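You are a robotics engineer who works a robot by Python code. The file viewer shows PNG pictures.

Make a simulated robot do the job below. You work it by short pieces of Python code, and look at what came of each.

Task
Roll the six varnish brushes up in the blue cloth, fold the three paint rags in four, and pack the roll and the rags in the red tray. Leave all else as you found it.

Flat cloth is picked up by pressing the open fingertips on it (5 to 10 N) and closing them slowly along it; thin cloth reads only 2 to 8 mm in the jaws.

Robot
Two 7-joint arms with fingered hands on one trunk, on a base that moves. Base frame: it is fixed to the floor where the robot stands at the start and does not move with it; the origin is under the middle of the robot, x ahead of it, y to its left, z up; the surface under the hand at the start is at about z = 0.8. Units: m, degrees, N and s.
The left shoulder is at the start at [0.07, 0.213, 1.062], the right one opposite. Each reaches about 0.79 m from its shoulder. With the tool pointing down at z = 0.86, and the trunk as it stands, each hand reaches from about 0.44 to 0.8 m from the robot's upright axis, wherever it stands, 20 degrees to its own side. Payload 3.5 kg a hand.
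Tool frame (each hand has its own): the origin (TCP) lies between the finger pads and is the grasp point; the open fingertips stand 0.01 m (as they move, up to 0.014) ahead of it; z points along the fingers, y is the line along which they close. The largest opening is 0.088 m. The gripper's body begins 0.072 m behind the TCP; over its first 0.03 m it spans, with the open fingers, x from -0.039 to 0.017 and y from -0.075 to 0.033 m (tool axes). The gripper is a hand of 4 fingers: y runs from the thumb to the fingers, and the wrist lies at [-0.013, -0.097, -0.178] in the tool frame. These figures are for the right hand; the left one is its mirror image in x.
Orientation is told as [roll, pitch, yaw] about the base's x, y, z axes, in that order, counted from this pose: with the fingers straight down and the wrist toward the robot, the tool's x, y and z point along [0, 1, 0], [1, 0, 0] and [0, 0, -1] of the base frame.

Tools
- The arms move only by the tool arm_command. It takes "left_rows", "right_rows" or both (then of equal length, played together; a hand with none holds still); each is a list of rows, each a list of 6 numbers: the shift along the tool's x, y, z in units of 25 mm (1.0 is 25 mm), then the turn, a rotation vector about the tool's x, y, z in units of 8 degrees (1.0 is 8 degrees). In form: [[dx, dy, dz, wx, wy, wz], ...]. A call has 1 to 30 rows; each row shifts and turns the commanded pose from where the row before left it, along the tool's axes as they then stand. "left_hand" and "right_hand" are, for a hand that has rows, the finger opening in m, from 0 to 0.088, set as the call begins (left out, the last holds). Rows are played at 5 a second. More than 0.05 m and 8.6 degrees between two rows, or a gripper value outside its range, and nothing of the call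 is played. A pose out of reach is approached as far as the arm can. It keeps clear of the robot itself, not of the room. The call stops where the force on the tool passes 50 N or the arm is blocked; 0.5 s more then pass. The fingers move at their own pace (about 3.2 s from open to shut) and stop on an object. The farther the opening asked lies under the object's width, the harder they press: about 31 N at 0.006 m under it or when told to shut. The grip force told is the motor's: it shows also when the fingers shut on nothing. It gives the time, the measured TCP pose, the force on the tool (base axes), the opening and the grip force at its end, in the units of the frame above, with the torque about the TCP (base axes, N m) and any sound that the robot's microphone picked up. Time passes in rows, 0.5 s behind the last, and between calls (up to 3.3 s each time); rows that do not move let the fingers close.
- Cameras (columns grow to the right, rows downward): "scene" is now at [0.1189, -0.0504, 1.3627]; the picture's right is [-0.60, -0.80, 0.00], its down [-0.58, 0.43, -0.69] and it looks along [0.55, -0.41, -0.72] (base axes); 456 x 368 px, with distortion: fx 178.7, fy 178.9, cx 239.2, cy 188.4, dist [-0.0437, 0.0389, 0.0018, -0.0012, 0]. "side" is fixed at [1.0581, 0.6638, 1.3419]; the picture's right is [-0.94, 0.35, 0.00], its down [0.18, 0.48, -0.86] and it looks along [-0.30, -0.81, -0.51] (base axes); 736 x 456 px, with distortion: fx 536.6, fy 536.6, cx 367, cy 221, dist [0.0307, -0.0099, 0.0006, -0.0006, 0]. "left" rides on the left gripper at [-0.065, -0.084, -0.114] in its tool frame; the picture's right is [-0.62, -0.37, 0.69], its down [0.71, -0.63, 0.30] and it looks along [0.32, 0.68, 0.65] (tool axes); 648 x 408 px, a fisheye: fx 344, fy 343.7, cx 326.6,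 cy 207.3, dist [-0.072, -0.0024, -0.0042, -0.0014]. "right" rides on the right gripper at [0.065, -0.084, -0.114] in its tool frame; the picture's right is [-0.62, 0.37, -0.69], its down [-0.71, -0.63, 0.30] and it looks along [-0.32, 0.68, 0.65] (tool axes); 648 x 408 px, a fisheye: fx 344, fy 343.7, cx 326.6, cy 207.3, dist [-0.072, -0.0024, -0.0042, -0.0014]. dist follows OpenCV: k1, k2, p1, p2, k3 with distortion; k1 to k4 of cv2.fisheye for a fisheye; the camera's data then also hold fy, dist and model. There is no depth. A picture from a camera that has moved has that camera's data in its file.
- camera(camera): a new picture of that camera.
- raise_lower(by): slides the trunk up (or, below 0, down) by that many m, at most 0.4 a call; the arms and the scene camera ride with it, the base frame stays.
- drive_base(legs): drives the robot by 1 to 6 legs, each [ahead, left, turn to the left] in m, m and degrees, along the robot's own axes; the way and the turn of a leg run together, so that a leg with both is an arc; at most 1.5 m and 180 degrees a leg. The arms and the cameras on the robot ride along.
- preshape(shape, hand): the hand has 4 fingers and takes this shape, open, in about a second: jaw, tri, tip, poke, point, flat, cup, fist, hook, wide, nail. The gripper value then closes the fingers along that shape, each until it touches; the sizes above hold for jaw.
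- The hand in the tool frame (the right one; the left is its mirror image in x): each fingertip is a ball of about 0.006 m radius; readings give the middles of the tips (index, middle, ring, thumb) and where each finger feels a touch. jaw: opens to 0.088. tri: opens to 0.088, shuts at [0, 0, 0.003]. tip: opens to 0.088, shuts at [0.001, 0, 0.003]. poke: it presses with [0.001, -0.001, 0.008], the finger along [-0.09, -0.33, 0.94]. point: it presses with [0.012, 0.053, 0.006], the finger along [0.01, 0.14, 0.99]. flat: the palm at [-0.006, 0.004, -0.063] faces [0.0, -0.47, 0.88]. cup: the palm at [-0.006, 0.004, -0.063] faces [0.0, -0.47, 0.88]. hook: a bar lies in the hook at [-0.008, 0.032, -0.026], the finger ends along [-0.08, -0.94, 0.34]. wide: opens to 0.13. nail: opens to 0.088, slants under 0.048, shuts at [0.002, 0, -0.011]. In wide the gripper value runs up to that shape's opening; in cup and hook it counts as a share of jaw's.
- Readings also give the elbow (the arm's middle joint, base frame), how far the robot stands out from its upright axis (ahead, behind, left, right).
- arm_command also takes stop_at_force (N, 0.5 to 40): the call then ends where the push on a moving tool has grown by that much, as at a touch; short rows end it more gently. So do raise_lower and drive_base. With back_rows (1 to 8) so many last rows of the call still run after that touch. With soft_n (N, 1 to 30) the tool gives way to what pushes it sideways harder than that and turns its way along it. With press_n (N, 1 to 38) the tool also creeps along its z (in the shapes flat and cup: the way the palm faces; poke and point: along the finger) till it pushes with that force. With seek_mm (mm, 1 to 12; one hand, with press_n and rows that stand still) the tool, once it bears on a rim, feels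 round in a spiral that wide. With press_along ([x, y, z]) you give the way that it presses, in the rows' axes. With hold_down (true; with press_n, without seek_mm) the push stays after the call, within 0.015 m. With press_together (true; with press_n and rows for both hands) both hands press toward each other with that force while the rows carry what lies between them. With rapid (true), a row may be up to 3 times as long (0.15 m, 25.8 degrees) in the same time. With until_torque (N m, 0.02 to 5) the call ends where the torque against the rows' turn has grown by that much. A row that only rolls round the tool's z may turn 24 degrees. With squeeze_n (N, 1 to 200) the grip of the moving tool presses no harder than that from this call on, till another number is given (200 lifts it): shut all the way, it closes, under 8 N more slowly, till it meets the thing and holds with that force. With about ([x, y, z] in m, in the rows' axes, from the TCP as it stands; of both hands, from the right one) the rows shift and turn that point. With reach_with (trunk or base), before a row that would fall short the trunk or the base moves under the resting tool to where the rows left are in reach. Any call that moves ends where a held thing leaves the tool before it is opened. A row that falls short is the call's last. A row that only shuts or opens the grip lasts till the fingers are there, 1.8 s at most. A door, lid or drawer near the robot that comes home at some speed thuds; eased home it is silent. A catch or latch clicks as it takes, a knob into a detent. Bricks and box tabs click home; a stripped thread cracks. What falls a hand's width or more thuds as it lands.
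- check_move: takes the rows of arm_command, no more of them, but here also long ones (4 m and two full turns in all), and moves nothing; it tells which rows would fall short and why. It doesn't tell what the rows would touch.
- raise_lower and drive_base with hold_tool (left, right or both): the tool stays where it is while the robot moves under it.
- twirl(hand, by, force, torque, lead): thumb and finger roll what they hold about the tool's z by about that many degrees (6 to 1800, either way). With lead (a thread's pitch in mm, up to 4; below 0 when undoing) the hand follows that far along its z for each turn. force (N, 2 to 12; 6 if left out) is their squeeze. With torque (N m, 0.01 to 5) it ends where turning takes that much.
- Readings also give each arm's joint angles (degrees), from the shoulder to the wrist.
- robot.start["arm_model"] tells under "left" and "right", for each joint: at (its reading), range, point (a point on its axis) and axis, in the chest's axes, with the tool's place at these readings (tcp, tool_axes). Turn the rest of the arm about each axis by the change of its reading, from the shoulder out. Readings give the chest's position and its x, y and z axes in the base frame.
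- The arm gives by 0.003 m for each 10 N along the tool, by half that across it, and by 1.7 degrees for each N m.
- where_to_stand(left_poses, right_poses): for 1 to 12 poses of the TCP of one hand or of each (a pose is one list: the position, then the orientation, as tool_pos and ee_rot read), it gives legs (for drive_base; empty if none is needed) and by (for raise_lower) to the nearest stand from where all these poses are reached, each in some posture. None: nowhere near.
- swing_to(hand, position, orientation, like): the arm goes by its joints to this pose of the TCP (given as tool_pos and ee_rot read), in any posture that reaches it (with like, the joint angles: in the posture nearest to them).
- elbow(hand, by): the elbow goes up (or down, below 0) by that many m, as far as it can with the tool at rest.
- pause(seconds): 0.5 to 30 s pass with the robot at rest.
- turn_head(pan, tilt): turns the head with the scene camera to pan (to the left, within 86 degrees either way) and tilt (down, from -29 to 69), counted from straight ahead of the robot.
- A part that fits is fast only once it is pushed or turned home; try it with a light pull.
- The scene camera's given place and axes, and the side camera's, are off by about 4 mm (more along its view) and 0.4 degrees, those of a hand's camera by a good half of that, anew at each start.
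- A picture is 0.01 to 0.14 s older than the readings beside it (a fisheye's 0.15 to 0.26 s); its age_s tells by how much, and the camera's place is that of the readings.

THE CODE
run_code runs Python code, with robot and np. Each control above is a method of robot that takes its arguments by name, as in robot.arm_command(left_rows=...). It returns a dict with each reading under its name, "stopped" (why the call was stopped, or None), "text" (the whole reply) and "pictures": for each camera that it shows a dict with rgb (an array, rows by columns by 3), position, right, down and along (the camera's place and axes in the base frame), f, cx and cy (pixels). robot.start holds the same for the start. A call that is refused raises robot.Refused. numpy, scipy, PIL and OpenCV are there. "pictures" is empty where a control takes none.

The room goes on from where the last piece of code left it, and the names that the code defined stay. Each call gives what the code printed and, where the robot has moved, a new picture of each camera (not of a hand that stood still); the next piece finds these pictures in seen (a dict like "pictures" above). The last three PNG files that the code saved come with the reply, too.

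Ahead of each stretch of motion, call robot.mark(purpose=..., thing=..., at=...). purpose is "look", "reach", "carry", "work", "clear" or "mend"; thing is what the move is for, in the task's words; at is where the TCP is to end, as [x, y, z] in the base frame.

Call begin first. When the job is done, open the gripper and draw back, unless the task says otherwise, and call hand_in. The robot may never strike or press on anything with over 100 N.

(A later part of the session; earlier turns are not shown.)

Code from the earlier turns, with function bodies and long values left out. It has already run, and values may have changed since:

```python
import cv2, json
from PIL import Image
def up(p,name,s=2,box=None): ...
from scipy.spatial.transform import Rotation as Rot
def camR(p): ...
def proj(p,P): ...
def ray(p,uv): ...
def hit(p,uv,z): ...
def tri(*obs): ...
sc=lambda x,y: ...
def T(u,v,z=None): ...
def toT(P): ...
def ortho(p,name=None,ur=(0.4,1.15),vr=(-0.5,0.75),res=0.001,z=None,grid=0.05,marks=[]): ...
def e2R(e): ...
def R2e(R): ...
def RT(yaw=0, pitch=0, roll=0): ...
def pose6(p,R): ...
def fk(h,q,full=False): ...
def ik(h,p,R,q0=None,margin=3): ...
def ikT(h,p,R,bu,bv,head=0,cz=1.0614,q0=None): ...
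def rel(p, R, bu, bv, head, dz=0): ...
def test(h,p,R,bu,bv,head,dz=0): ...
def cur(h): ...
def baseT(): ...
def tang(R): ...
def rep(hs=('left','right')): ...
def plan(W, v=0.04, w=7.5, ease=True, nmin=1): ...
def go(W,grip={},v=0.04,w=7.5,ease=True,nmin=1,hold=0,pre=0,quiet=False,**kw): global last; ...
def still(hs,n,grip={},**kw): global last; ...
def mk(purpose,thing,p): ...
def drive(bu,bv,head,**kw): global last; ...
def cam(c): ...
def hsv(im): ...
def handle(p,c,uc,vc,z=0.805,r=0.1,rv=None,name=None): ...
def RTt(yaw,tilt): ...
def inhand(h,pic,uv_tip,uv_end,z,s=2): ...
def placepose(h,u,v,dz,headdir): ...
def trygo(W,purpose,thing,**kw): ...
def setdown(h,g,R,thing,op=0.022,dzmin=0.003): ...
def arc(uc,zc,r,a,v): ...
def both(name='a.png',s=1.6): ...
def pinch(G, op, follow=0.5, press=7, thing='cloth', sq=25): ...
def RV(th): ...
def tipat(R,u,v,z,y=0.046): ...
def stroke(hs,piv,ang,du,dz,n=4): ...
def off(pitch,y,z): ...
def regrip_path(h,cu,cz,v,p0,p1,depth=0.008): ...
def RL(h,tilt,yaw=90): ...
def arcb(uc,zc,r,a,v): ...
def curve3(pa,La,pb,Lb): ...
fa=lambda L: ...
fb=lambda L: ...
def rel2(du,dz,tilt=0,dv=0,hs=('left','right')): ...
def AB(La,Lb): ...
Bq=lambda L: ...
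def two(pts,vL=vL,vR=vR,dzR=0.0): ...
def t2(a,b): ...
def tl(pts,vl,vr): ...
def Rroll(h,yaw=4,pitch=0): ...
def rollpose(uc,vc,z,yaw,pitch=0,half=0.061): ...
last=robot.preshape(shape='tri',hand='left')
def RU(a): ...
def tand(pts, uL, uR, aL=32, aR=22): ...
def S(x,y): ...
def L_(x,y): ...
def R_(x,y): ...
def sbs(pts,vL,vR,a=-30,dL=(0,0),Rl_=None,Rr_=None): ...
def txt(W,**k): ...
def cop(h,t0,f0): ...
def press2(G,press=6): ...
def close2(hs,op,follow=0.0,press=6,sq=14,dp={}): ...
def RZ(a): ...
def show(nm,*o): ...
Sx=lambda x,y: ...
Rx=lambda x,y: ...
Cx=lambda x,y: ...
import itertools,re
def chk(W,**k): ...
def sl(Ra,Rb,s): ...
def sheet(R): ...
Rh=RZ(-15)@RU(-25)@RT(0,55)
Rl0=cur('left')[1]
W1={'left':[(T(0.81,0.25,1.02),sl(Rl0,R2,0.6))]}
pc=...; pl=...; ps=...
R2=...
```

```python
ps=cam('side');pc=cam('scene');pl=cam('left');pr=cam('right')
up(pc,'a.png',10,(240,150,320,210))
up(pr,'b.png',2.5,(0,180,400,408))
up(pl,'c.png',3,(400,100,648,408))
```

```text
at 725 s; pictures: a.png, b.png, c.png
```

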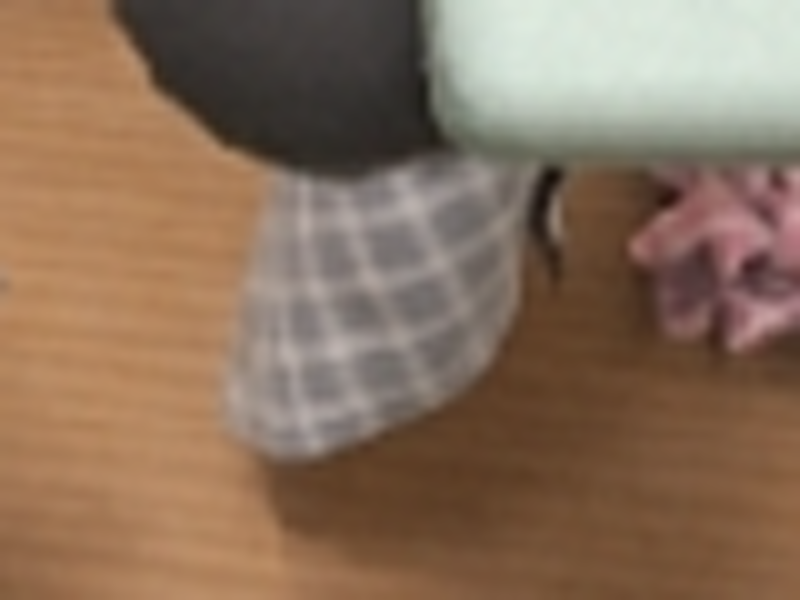

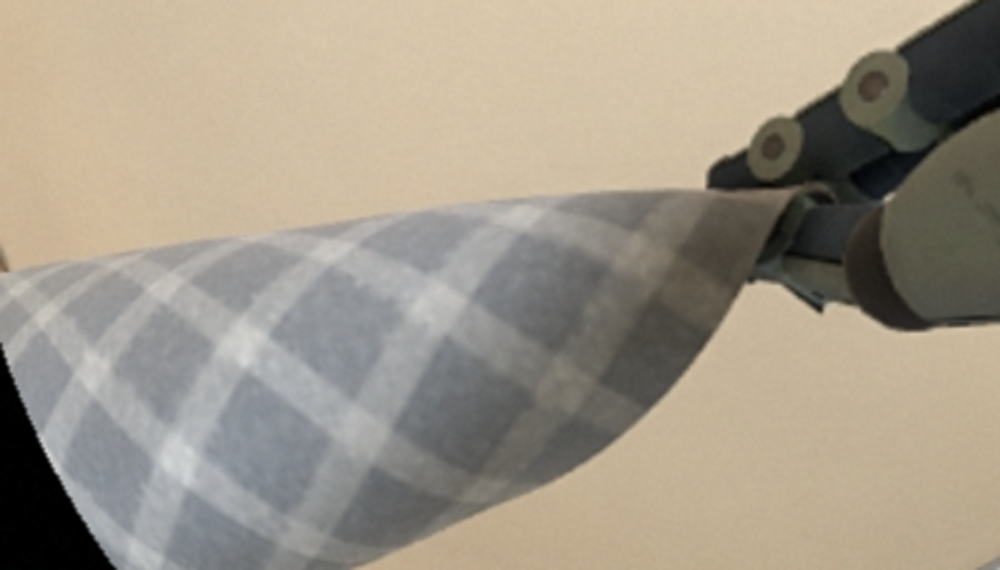

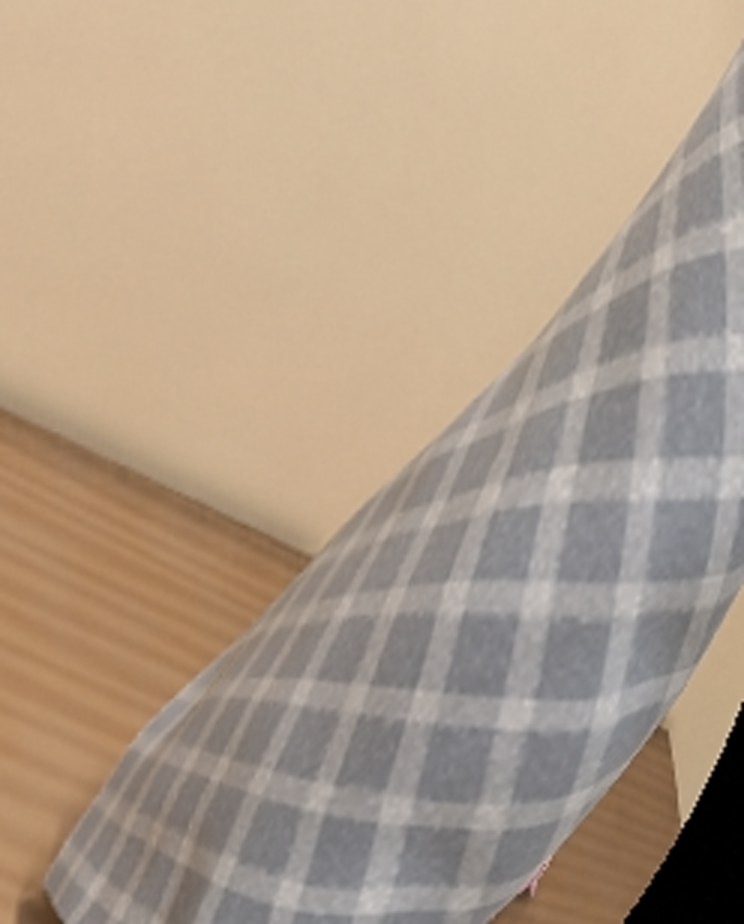

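```python
best=None
for (p,R2) in [(T(0.83,0.06,1.225),RT(-62,25,0)),(T(0.83,0.04,1.225),RT(-62,22,5)),(T(0.82,0.02,1.225),RT(-62,22,5)),(T(0.80,0.0,1.225),RT(-60,25,0))]:
    ok,t=chk({'right':[(p,R2)]},w=5);print(toT(p),ok,t)
    if ok and best is None: best=(p,R2)
if best and trygo({'right':[best]},'work','gray paint rag',w=5,hold=5):
    robot.pause(seconds=3)
    ps=cam('side');pc=cam('scene');pl=cam('left');pr=cam('right')
    both();up(ps,'b.png',2);up(pc,'c.png',2.5)
```

```text
[0.83  0.06  1.225] False right hand would fall short: row 10, 11, 12, 13, 14 (row 10: the arm would meet the robot's body; short by 0.003 m and 5.0 degrees; the last pose is i
[0.83  0.04  1.225] True 
[0.82  0.02  1.225] True 
[0.8   0.    1.225] True 
R t 728.7 uvz [0.8301 0.0405 1.225 ] ypr [-62.1  22.    4.8] F [-0.3, 1.0, -0.3] gap 0.0 grip 14.2 q [152, -16, 30, 72, 84, -29, 21] {}
at 732 s; pictures: scene, right, side, a.png, b.png, c.png
```

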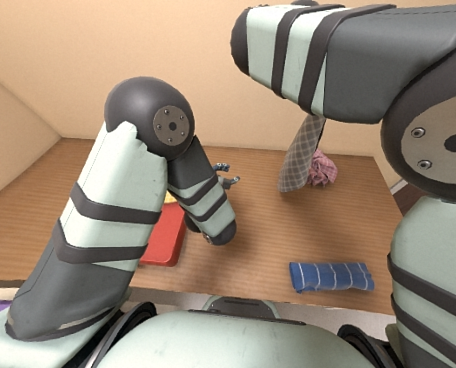

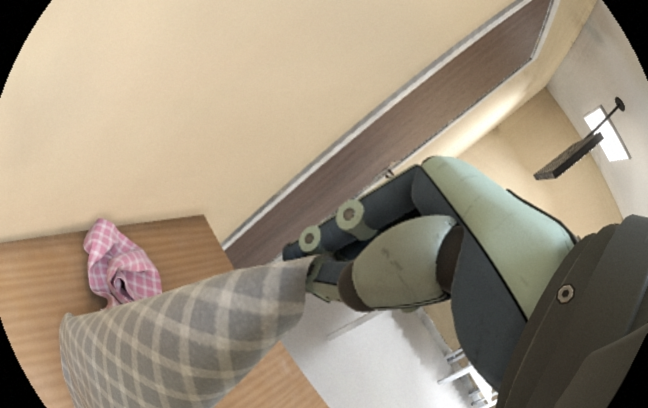

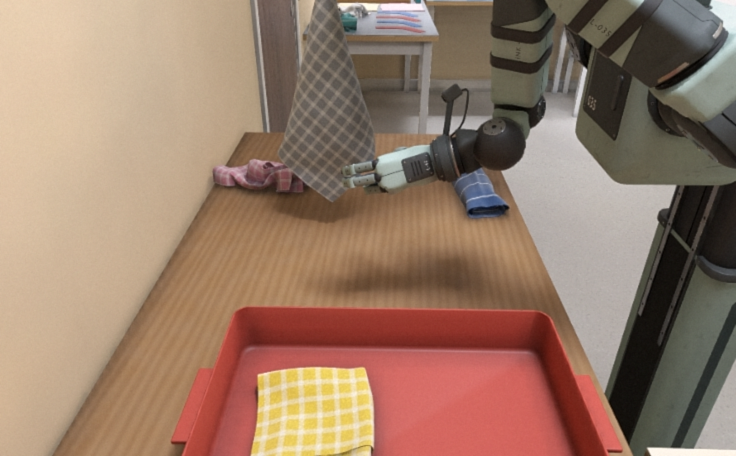

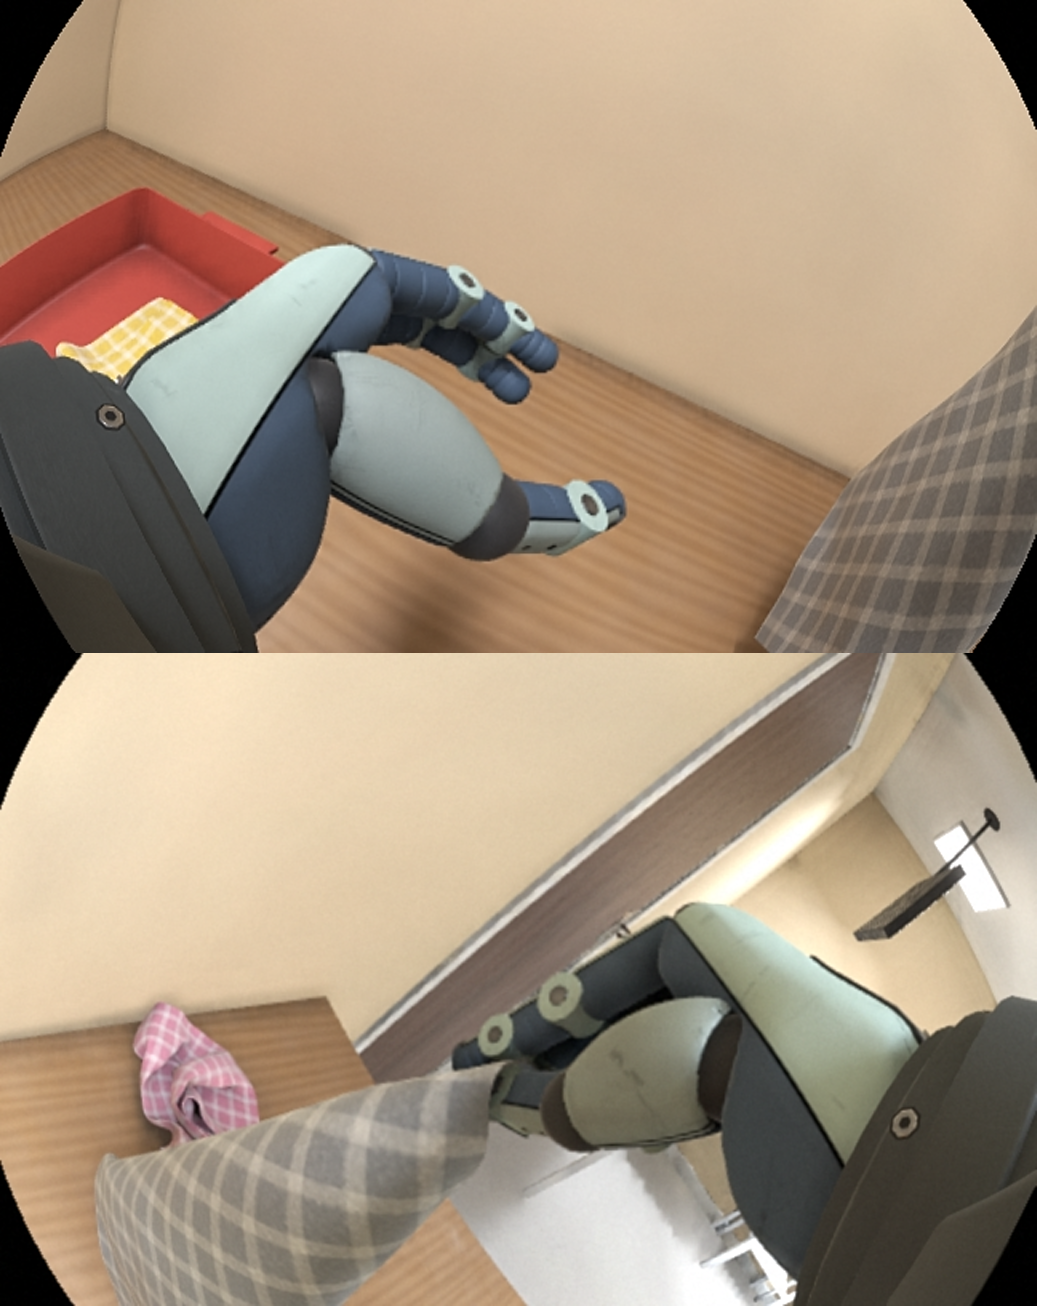

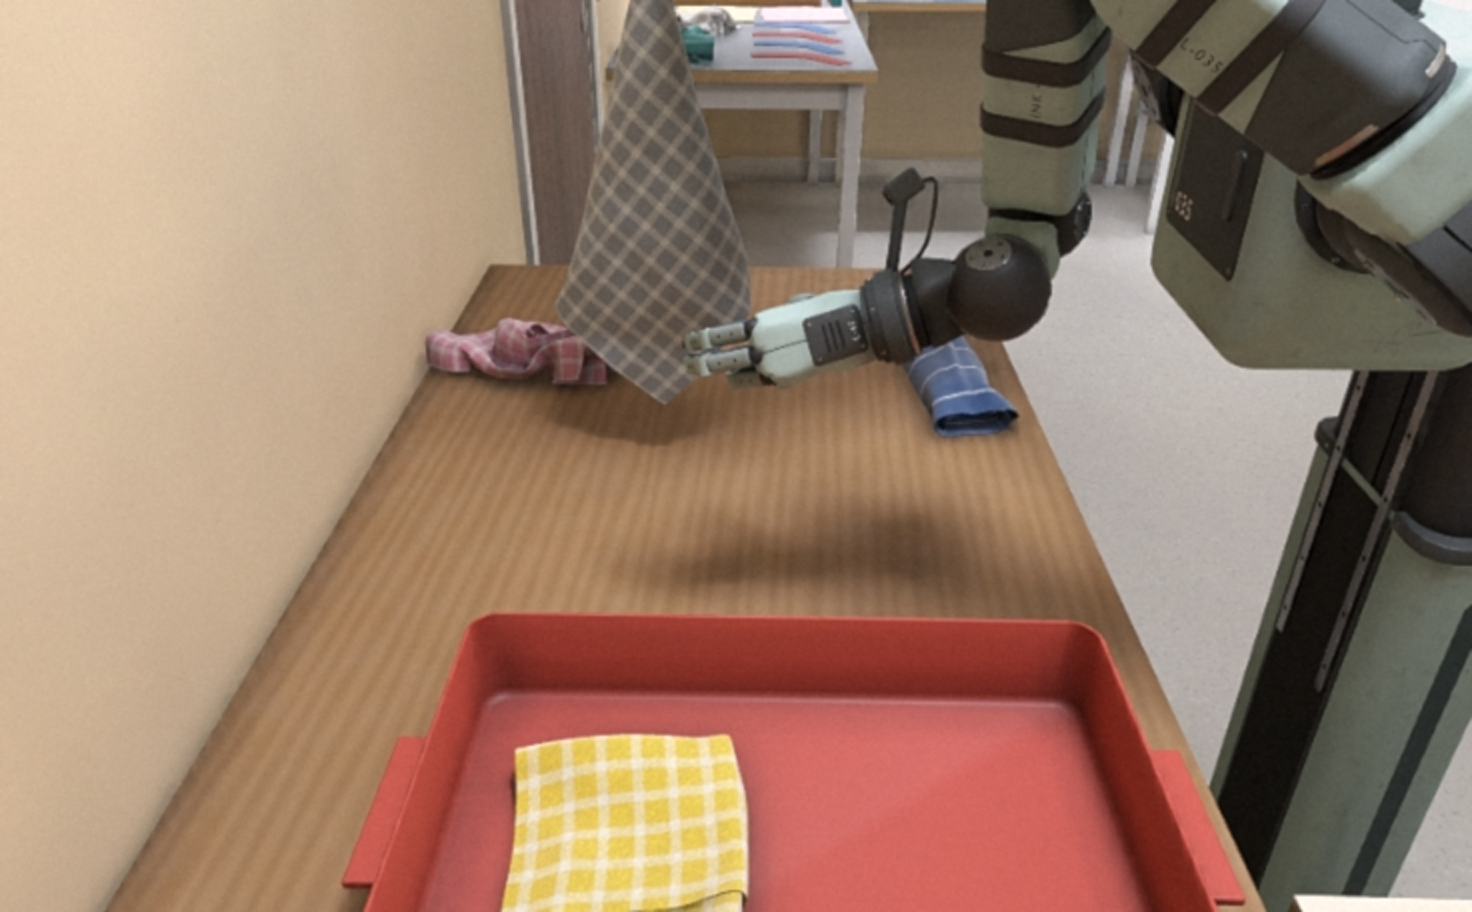

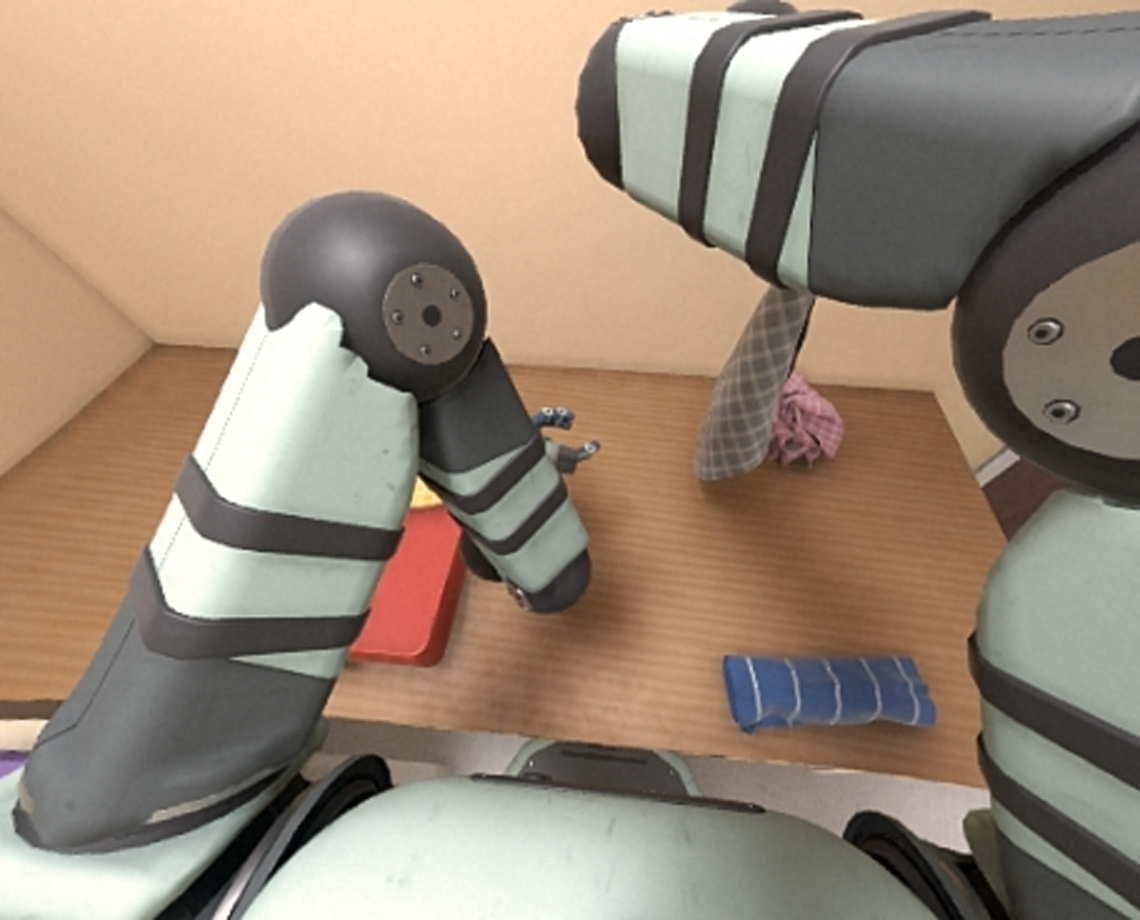

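```python
ims=[]
for i in range(4):
    robot.pause(seconds=1.3)
    ps=cam('side');pc=cam('scene')
    ims.append(np.vstack([cv2.resize(pc['rgb'][105:205,260:340],None,fx=5,fy=5,interpolation=cv2.INTER_CUBIC),cv2.resize(ps['rgb'][0:220,260:420],None,fx=2.5,fy=2.5,interpolation=cv2.INTER_CUBIC)]))
Image.fromarray(np.hstack(ims)).save('a.png')
```

```text
at 737 s; pictures: scene, side, a.png
```

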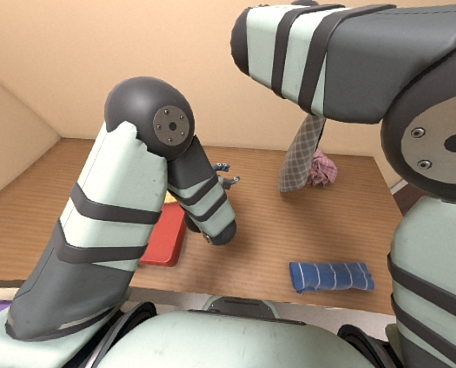

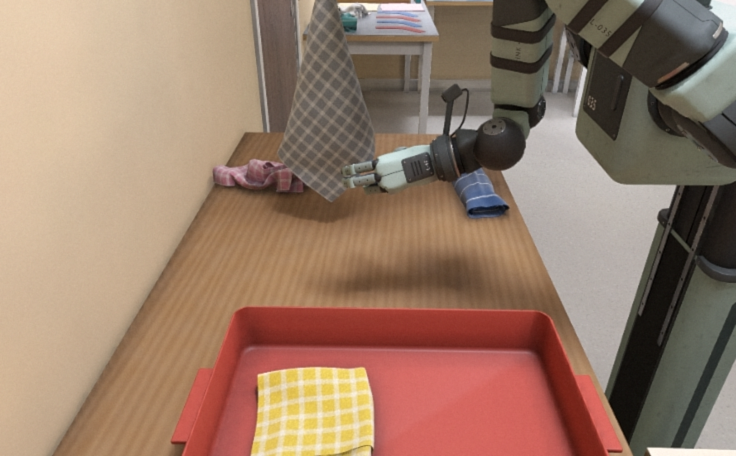

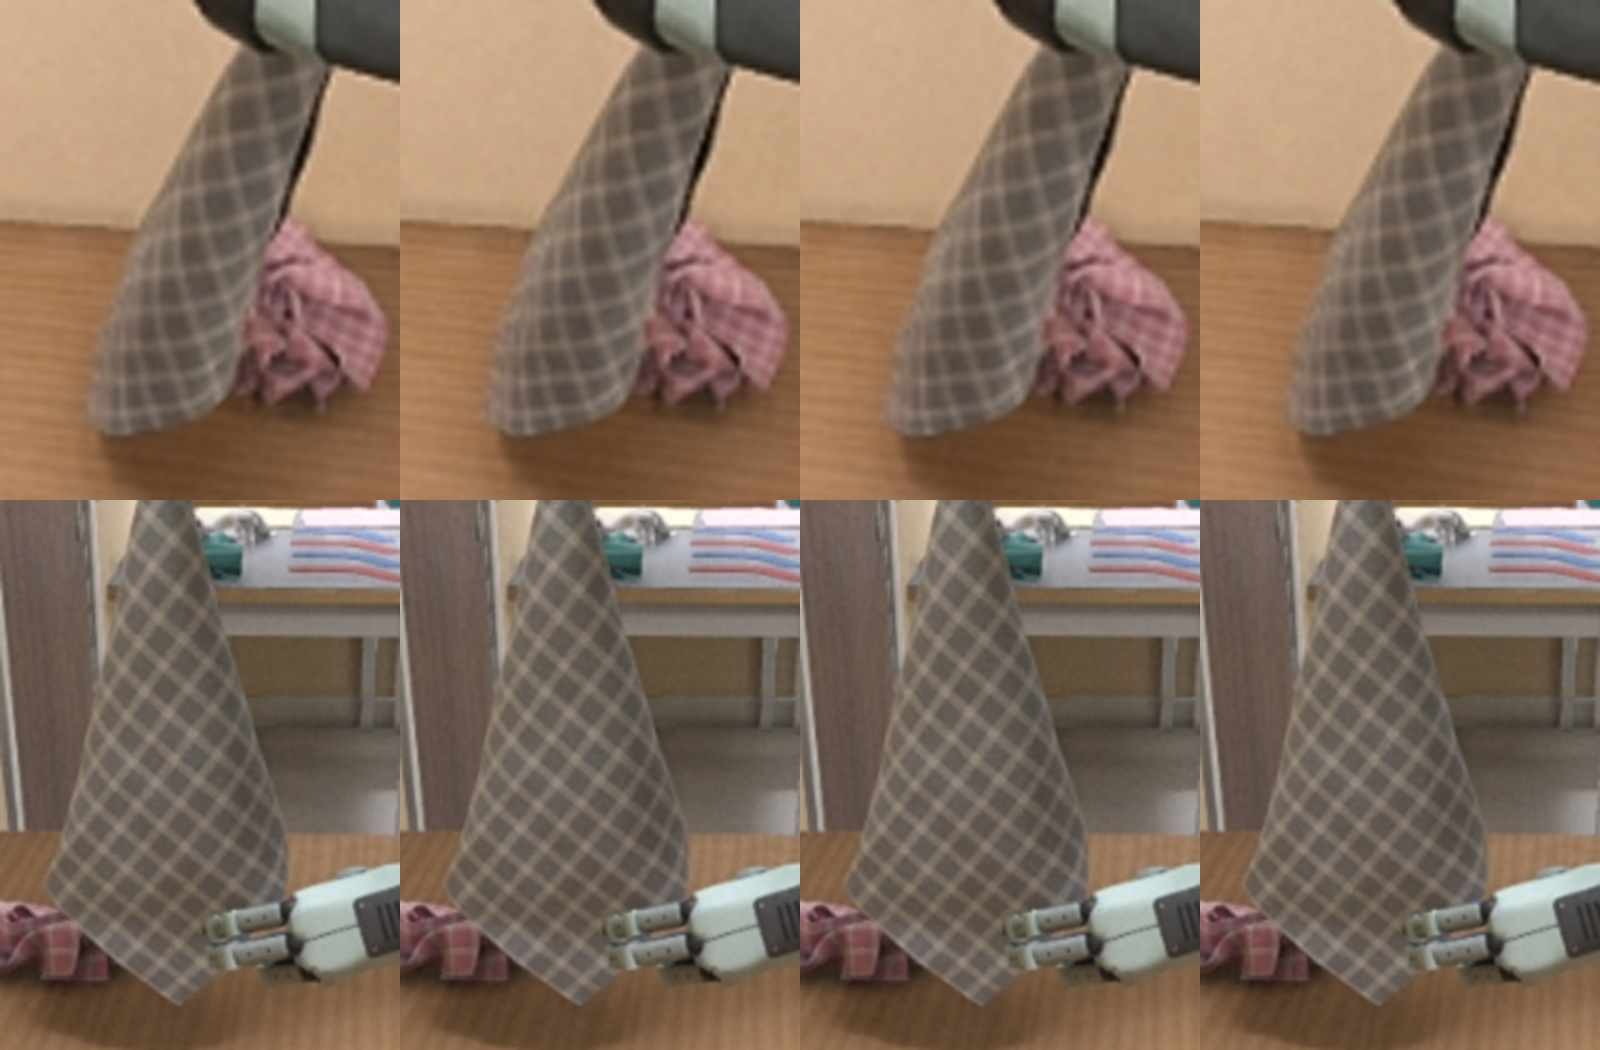

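```python
def sheet2(R,al=68):
    x,y,z=[toT(R[:,i]) for i in range(3)];d=x*np.sin(np.radians(al))+z*np.cos(np.radians(al));b=np.cross(y,d+np.array([0,0,1.]));n=np.cross(b,[0,0,1.])
    return np.degrees(np.arctan2(n[1],n[0]))
for al in (45,60,68,80): print(al,sheet2(Rh,al).round(),sheet2(cur('right')[1],al).round())
print(robot.start['arm_model']['right'])
```

```text
45 29.0 72.0
60 61.0 84.0
68 76.0 88.0
80 96.0 94.0
{'at': [151.36, 9.33, -76.33, 127.79, -61.28, -8.46, -46.11], 'range': [[-66.0, 170.0], [-23.0, 147.0], [-147.0, 147.0], [2.0, 144.0], [-84.0, 84.0], [-115.0, 115.0], [-172.0, 172.0]], 'point': [[0.0671, -0.1438, 0.0006], [0.0671, -0.2113, 0.0007], [0.1088, -0.2255, 0.0775], [0.2099, -0.2865, 0.2494], [0.1823, -0.4533, 0.1033], [0.2312, -0.4614, 0.0507], [0.2643, -0.4618, 0.0068]], 'axis': [[0.0, -1.0, 0.0015], [0.8789, -0.0007, -0.477], [0.4707, -0.1608, 0.8675], [0.8723, 0.2325, -0.4302], [-0.4532, 0.7149, -0.5325], [-0.5803, -0.69, -0.4325], [0.6026, -0.0066, -0.798]], 'slides': [False, False, False, False, False, False, False], 'tcp': [0.3284, -0.45, -0.1271], 'tool_axes': [[0.0075, 1.0, -0.0026], [1.0, -0.0075, 0.0011], [0.0011, -0.0027, -1.0]]}
at 737 s; pictures: none, as the robot has not moved
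```

```python
qc=np.array(last['right_joint angles']);Rc=cur('right')[1]
rng=np.random.default_rng(0)
RR=Rot.random(6000,random_state=1).as_matrix()
c=[]
for R in RR:
    n=sheet2(R,70);n2=sheet2(R,55)
    y=toT(R[:,1])
    ang=np.degrees(Rot.from_matrix(R@Rc.T).magnitude())
    if -40<n<30 and y[2]>-0.1 and ang<120: c.append((ang,n,n2,R))
c.sort(key=lambda a:a[0]);print(len(c))
good=[]
for ang,n,n2,R in c[:140]:
    for p in [T(0.83,0.06,1.22)]:
        q,e=ikT('right',p,R,0.275,0.211,0,1.148,qc)
        if e<2:
            good.append((ang,n,R,q));print(round(ang),round(n),round(n2),tang(R).round(),q.round())
```

```text
406
78 30 -6 [ 30.  44. -70.] [155. -20.  32. 117.  81.  33.  16.]
at 737 s; pictures: none, as the robot has not moved
```

```python
c=[]
for R in RR:
    n=sheet2(R,72)%360;n2=sheet2(R,55)%360
    y=toT(R[:,1]);z=toT(R[:,2])
    ang=np.degrees(Rot.from_matrix(R@RT(60,20).T).magnitude())
    if 200<n<300 and y[2]>-0.2 and ang<80: c.append((ang,n,n2,R))
c.sort(key=lambda a:a[0]);print(len(c))
q1=np.array([120,30,-20,110,0,0,-40.])
for ang,n,n2,R in c[:110]:
    for p in [T(0.78,0.12,1.22)]:
        for q0 in (qc,q1):
            q,e=ikT('right',p,R,0.275,0.211,0,1.148,q0)
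            if e<2:
                print(round(ang),round(n),round(n2),tang(R).round(),q.round());break
```

```text
244
11 211 196 [ 66.  21. -12.] [157.  41.  43. 104.  13. -29. -65.]
11 219 212 [58. 17. 12.] [147.  40.  48.  91.  13. -47. -52.]
14 221 215 [59. 16. 13.] [145.  39.  49.  89.  13. -49. -52.]
14 216 202 [ 67.  17. -15.] [159.  38.  41. 104.  13. -29. -67.]
15 230 224 [ 65.   9. -10.] [158.  31.  42.  96.  18. -40. -64.]
16 225 215 [71. 23.  8.] [141.  41.  51.  87.   5. -54. -60.]
17 226 223 [56.  9. 13.] [147.  34.  48.  85.  19. -53. -50.]
18 229 217 [79. 21. -3.] [146.  40.  47.  89.   4. -51. -69.]
19 208 200 [51. 24. 20.] [145.  46.  50.  96.   8. -40. -45.]
19 222 215 [63. 20. 18.] [139.  41.  53.  85.   8. -54. -52.]
20 241 234 [79. 12. -5.] [150.  33.  44.  87.   9. -54. -71.]
21 243 240 [70.  6. 10.] [145.  28.  46.  76.  15. -65. -60.]
22 221 205 [ 72.  15. -21.] [160.  37.  40. 105.  13. -28. -73.]
22 247 244 [ 72.   3. -11.] [157.  26.  40.  90.  17. -48. -70.]
23 249 250 [68. -1. -9.] [157.  23.  40.  87.  20. -51. -67.]
25 253 255 [70. -2. -9.] [157.  21.  39.  86.  20. -53. -68.]
25 212 206 [49. 21. 27.] [140.  45.  53.  91.   9. -46. -41.]
25 252 250 [78.  5.  7.] [144.  26.  44.  73.  12. -71. -66.]
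26 228 227 [50.  2. 18.] [147.  30.  48.  80.  25. -58. -45.]
26 229 226 [57.  9. 25.] [139.  35.  53.  78.  18. -62. -47.]
28 253 254 [71. -2. 12.] [145.  20.  42.  69.  17. -74. -60.]
28 215 204 [70. 35. 18.] [128.  47.  59.  85.  -6. -55. -54.]
29 256 254 [83.  5.  5.] [143.  25.  44.  72.   9. -73. -69.]
29 204 197 [45. 26. 31.] [139.  50.  52.  96.   3. -40. -38.]
30 232 232 [50. -2. 19.] [146.  26.  47.  76.  26. -62. -45.]
30 215 206 [60. 30. 28.] [129.  47.  60.  86.  -2. -54. -46.]
30 251 243 [90. 12. -8.] [146.  32.  44.  82.   4. -62. -77.]
30 229 222 [73. 25. 22.] [128.  40.  62.  75.   5. -68. -55.]
30 230 231 [48. -2. 18.] [147.  26.  47.  77.  28. -61. -44.]
30 253 246 [ 89.   9. -11.] [150.  31.  42.  85.   6. -59. -79.]
30 255 262 [61. -9. -9.] [158.  14.  37.  82.  25. -56. -63.]
31 215 202 [77. 38. 12.] [127.  48.  60.  85. -10. -57. -58.]
31 225 218 [68. 26. 26.] [127.  42.  63.  78.   4. -65. -52.]
31 236 239 [ 51.  -3. -18.] [163.  17.  40.  95.  31. -37. -57.]
31 229 231 [42. -5.  7.] [154.  20.  43.  81.  32. -54. -45.]
32 227 207 [ 93.  22. -21.] [149.  43.  42.  96.  -2. -45. -83.]
32 229 231 [ 44.  -3. -14.] [163.  16.  41.  93.  34. -38. -51.]
32 237 235 [ 59.   1. -26.] [166.  22.  40. 103.  26. -28. -65.]
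33 228 211 [94. 29. -9.] [136.  43.  52.  84.  -7. -59. -75.]
33 270 275 [78. -8. -5.] [153.  15.  35.  76.  15. -67. -71.]
33 247 254 [ 51.  -9. -12.] [160.  12.  38.  86.  31. -50. -58.]
33 225 202 [ 93.  22. -25.] [150.  43.  41.  98.  -2. -41. -85.]
34 247 255 [ 49. -11. -10.] [159.  11.  37.  83.  32. -53. -56.]
34 218 218 [37. -1. 20.] [150.  30.  48.  84.  30. -51. -36.]
35 203 169 [ 88.  25. -34.] [156.  47.  39. 110.   0. -23. -88.]
37 214 215 [32. -2. 13.] [154.  26.  46.  87.  34. -47. -34.]
37 239 218 [ 92.  14. -29.] [156.  39.  39. 100.   3. -39. -89.]
37 203 202 [27.  4. 14.] [156.  31.  47.  95.  33. -36. -28.]
37 215 179 [ 84.  17. -37.] [160.  43.  40. 112.  10. -19. -89.]
38 204 183 [ 93.  45. -10.] [128.  51.  55.  90. -21. -50. -70.]
38 270 269 [94.  2. -4.] [146.  23.  40.  72.   4. -74. -78.]
38 203 166 [ 92.  25. -36.] [155.  48.  39. 109.  -2. -25. -92.]
38 210 207 [38. 11. 37.] [140.  44.  55.  90.  16. -46. -29.]
38 239 234 [73. 17. 33.] [124.  33.  65.  63.  13. -81. -54.]
39 205 199 [43. 27. 42.] [131.  51.  57.  93.  -2. -44. -32.]
39 230 231 [46. -5. 29.] [142.  27.  50.  73.  28. -66. -39.]
39 255 249 [ 82.   3. -32.] [164.  30.  38. 104.  14. -31. -85.]
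39 225 216 [70. 32. 32.] [117.  43.  73.  74.   2. -70. -51.]
39 240 226 [98. 28. -1.] [127.  38.  61.  72.  -4. -74. -73.]
39 204 184 [94. 46. -9.] [125.  50.  57.  88. -22. -52. -69.]
40 203 202 [25.  1. -1.] [161.  20.  45.  94.  39. -34. -31.]
40 241 219 [ 87.   9. -36.] [162.  37.  38. 107.   9. -28. -91.]
40 221 201 [100.  38.  -9.] [125.  46.  60.  81. -15. -63. -73.]
41 209 210 [26. -2. -1.] [160.  18.  44.  90.  40. -39. -33.]
41 227 232 [ 34. -11.  10.] [153.  16.  41.  76.  37. -59. -39.]
41 227 203 [105.  28. -23.] [139.  44.  48.  88. -12. -55. -85.]
42 272 289 [ 65. -11. -28.] [166.  13.  37.  95.  27. -39. -73.]
42 209 210 [26. -2. -7.] [162.  15.  43.  91.  41. -37. -35.]
42 278 282 [ 91.  -4. -22.] [158.  23.  36.  89.  10. -53. -87.]
42 274 273 [94.  0. 11.] [136.  16.  43.  56.   4. -92. -69.]
43 275 272 [100.   4.  -3.] [142.  23.  42.  68.   1. -79. -80.]
43 214 170 [ 73.  10. -43.] [167.  34.  40. 118.  19.  -5. -81.]
43 208 205 [36. 13. 43.] [136.  47.  57.  91.  12. -46. -25.]
43 267 264 [97.  9. 12.] [131.  21.  51.  54.   3. -93. -70.]
44 241 225 [106.  29.  -8.] [127.  39.  60.  73.  -8. -74. -78.]
44 204 205 [22. -2. 14.] [156.  26.  47.  90.  38. -41. -26.]
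44 236 235 [61.  8. 42.] [126.  32.  63.  63.  20. -80. -45.]
44 241 240 [63.  3. 40.] [128.  27.  58.  58.  20. -85. -45.]
44 202 179 [103.  47. -18.] [123.  50.  58.  87. -26. -54. -73.]
45 214 213 [34.  0. 36.] [142.  38.  55.  85.  26. -52. -26.]
45 205 198 [44. 32. 48.] [122.  53.  62.  90. -11. -47. -31.]
45 235 231 [64. 15. 43.] [121.  34.  69.  63.  18. -80. -46.]
45 215 218 [27. -8. 18.] [152.  23.  47.  81.  38. -53. -30.]
45 271 292 [ 67.  -8. -36.] [167.  18.  41. 103.  29. -27. -77.]
46 213 214 [33. -0. 37.] [142.  38.  55.  85.  27. -52. -26.]
46 230 223 [71. 30. 39.] [112.  39.  79.  66.   9. -78. -52.]
46 252 254 [67. -7. 36.] [131.  17.  47.  50.  17. -94. -45.]
46 236 227 [80. 31. 32.] [113.  35.  78.  61.   9. -84. -59.]
46 253 232 [100.   9. -34.] [157.  38.  37. 100.   1. -40. -97.]
46 218 220 [34. -5. 34.] [143.  33.  53.  79.  31. -58. -28.]
47 217 171 [ 67.   7. -46.] [167.  30.  44. 119.  28.  -1. -76.]
47 225 215 [79. 41. 29.] [107.  41.  84.  68.   1. -77. -57.]
47 218 223 [ 25. -11.  10.] [154.  16.  43.  79.  41. -55. -33.]
47 216 218 [29. -8. 27.] [148.  28.  50.  80.  36. -55. -28.]
47 258 281 [ 54.  -8. -37.] [167.  13.  43. 102.  38. -24. -67.]
47 206 207 [23. -3. 26.] [150.  32.  50.  89.  34. -44. -22.]
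47 211 209 [36.  8. 45.] [135.  46.  59.  88.  16. -50. -23.]
47 267 270 [ 78. -11.  30.] [ 130.    9.   41.   39.    9. -105.  -49.]
47 208 200 [52. 39. 47.] [111.  51.  72.  84. -16. -55. -35.]
47 218 221 [ 29. -10.  24.] [148.  25.  48.  78.  37. -57. -29.]
48 251 252 [68. -4. 40.] [128.  19.  51.  48.  17. -96. -44.]
48 278 276 [103.   4.   8.] [133.  18.  46.  53.  -0. -95. -74.]
48 234 220 [98. 39. 10.] [112.  37.  78.  64.  -1. -83. -70.]
48 265 252 [106.   8. -27.] [152.  34.  38.  90.  -3. -55. -95.]
48 244 237 [86. 27. 32.] [115.  29.  73.  52.  11. -94. -61.]
49 232 231 [57.  7. 48.] [124.  34.  67.  65.  22. -77. -40.]
49 209 202 [48. 34. 51.] [114.  51.  71.  85. -12. -54. -31.]
49 242 250 [ 58.  -1. -44.] [167.  20.  47. 112.  39.  -9. -69.]
50 230 219 [84. 40. 28.] [106.  38.  85.  62.   5. -83. -62.]
50 227 228 [44. -4. 43.] [134.  33.  58.  71.  29. -69. -32.]
at 737 s; pictures: none, as the robot has not moved
```

```python
W={'right':[(T(0.81,0.06,1.225),RT(10,15,10)),(T(0.78,0.09,1.225),RT(82,8,0))]}
print(txt(W,w=7))
if trygo(W,'work','gray paint rag',w=7,hold=3):
    robot.pause(seconds=4)
    ps=cam('side');pc=cam('scene');pl=cam('left');pr=cam('right')
    both();up(ps,'b.png',2);up(pc,'c.png',2.5)
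```

```text
21 rows: every row is in reach
R t 742.7 uvz [0.7801 0.0891 1.2241] ypr [82.   8.3  0.1] F [0.6, 1.2, 0.1] gap 0.0 grip 14.1 q [147, 32, 47, 78, 21, -67, -79] {}
at 748 s; pictures: scene, right, side, a.png, b.png, c.png
```

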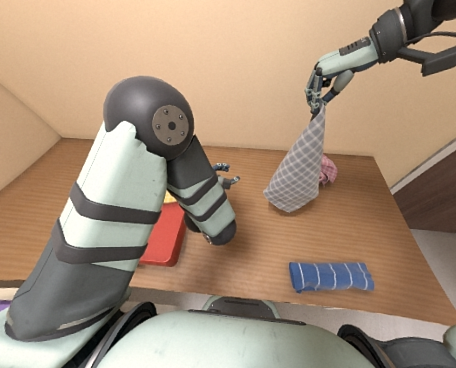

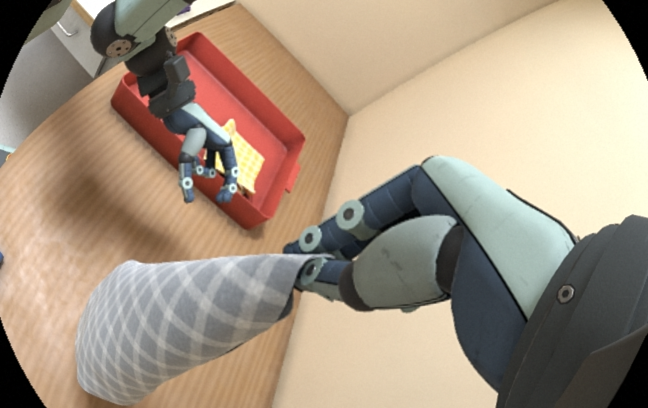

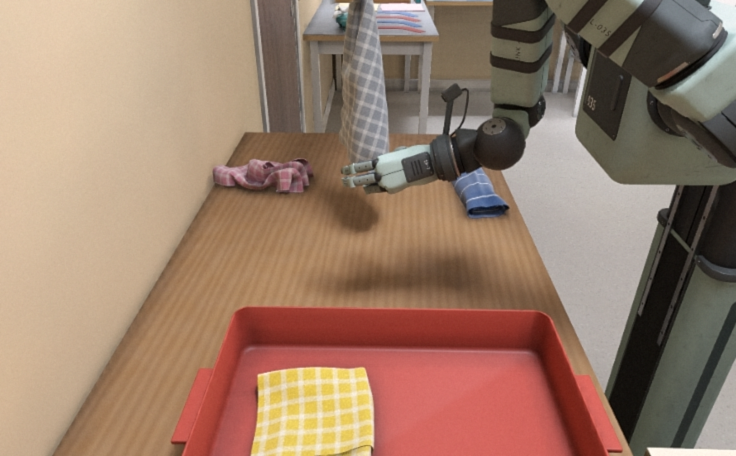

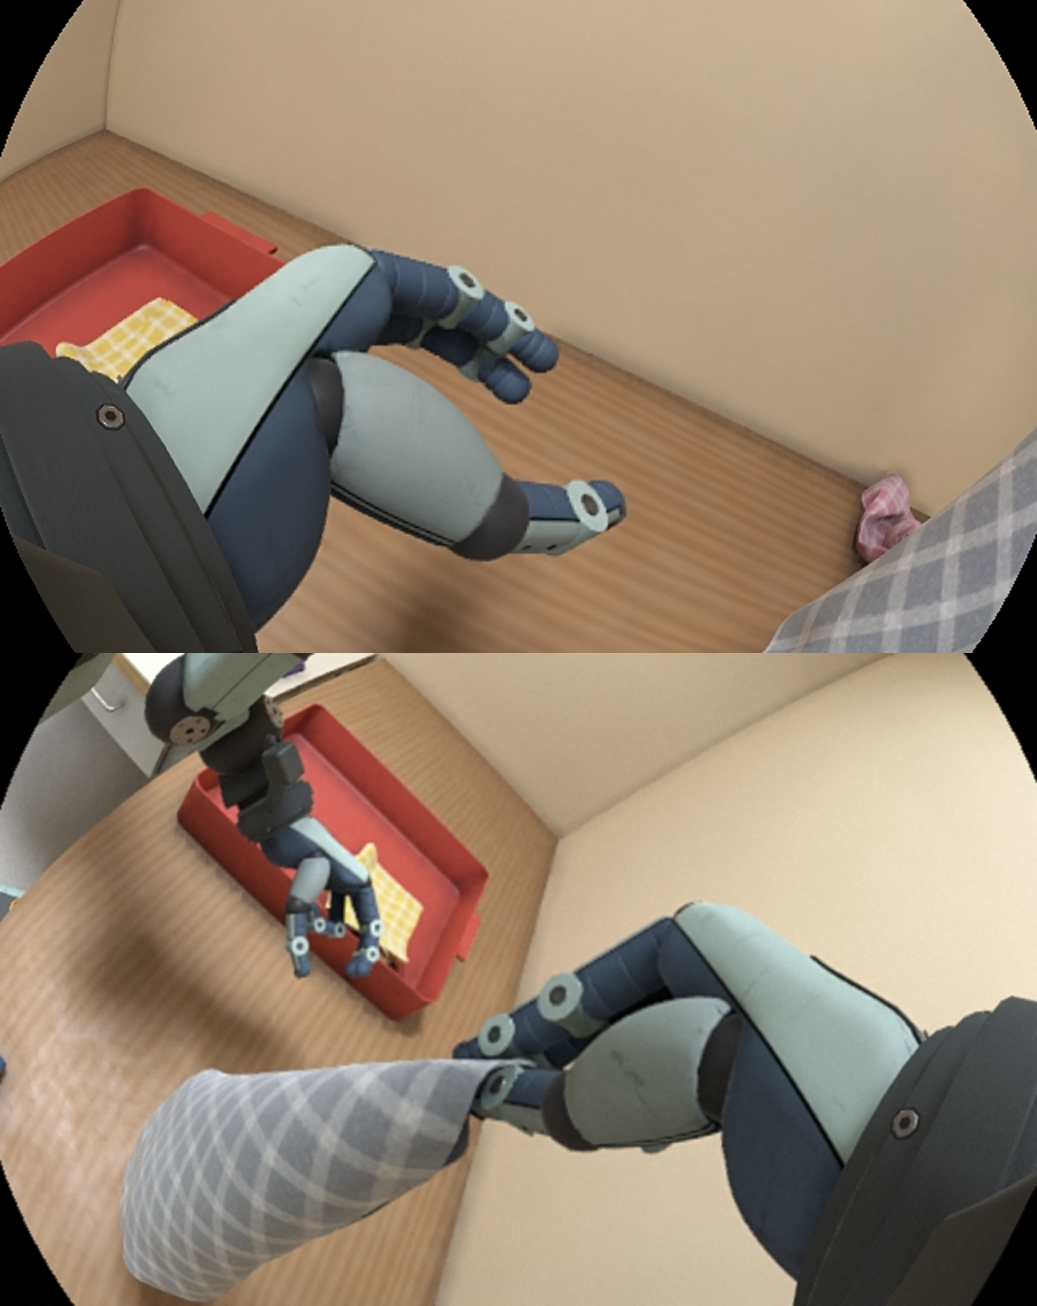

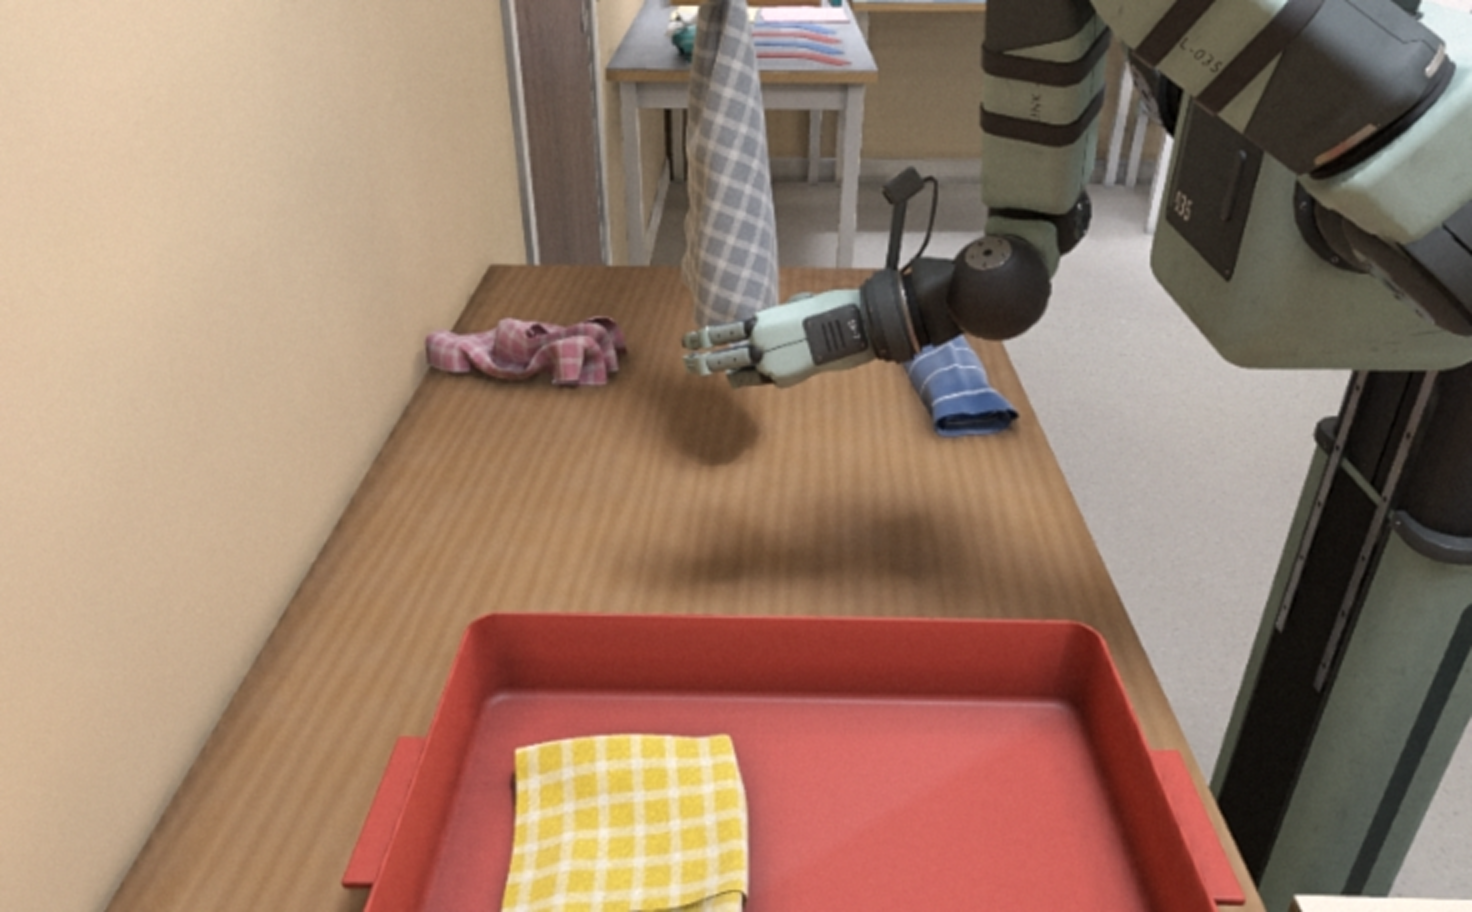

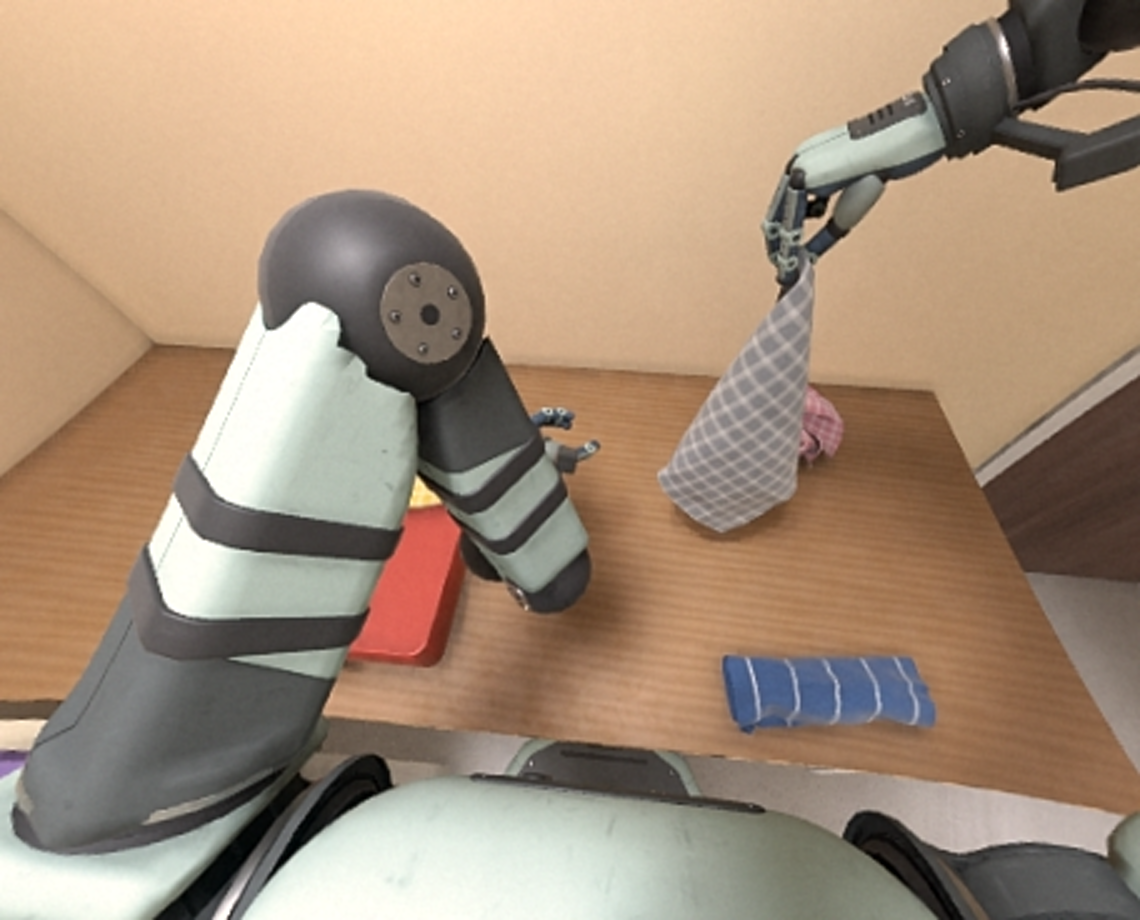

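```python
robot.pause(seconds=2)
ps=cam('side');pc=cam('scene')
Image.fromarray(np.hstack([cv2.resize(pc['rgb'][100:220,250:350],None,fx=7,fy=7,interpolation=cv2.INTER_CUBIC),cv2.resize(ps['rgb'][0:210,310:420],None,fx=4,fy=4,interpolation=cv2.INTER_CUBIC)])).save('a.png')
for p in [T(0.76,0.09,1.225),T(0.72,0.09,1.225),T(0.70,0.12,1.225)]:
  for ypr in [(130,0,0),(150,0,0),(130,-15,0),(150,-10,-15),(165,10,-15),(140,10,-20)]:
    print(toT(p),ypr,chk({'right':[(p,RT(*ypr))]}),round(sheet2(RT(*ypr),55)%360))
```

```text
[0.76  0.09  1.225] (130, 0, 0) (True, '') 310
[0.76  0.09  1.225] (150, 0, 0) (False, 'right hand would fall short: row 10 (row 10: joint 6 at its end (1 is at the shoulder); short by 0.003 m and 7.0 degrees; the last pose is in reach wi') 330
[0.76  0.09  1.225] (130, -15, 0) (True, '') 338
[0.76  0.09  1.225] (150, -10, -15) (True, '') 357
[0.76  0.09  1.225] (165, 10, -15) (False, 'right hand would fall short: row 10, 11, 12 (row 10: joint 6 at its end (1 is at the shoulder); short by 0.002 m and 6.0 degrees; the last pose is in ') 318
[0.76  0.09  1.225] (140, 10, -20) (True, '') 289
[0.72  0.09  1.225] (130, 0, 0) (True, '') 310
[0.72  0.09  1.225] (150, 0, 0) (True, '') 330
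[0.72  0.09  1.225] (130, -15, 0) (True, '') 338
[0.72  0.09  1.225] (150, -10, -15) (True, '') 357
[0.72  0.09  1.225] (165, 10, -15) (False, 'right hand would fall short: row 12 (row 12: joint 6 at its end (1 is at the shoulder); short by 0.003 m and 5.0 degrees; the last pose is in reach wi') 318
[0.72  0.09  1.225] (140, 10, -20) (True, '') 289
[0.7   0.12  1.225] (130, 0, 0) (True, '') 310
[0.7   0.12  1.225] (150, 0, 0) (True, '') 330
[0.7   0.12  1.225] (130, -15, 0) (True, '') 338
[0.7   0.12  1.225] (150, -10, -15) (True, '') 357
[0.7   0.12  1.225] (165, 10, -15) (True, '') 318
[0.7   0.12  1.225] (140, 10, -20) (True, '') 289
at 750 s; pictures: scene, side, a.png
```

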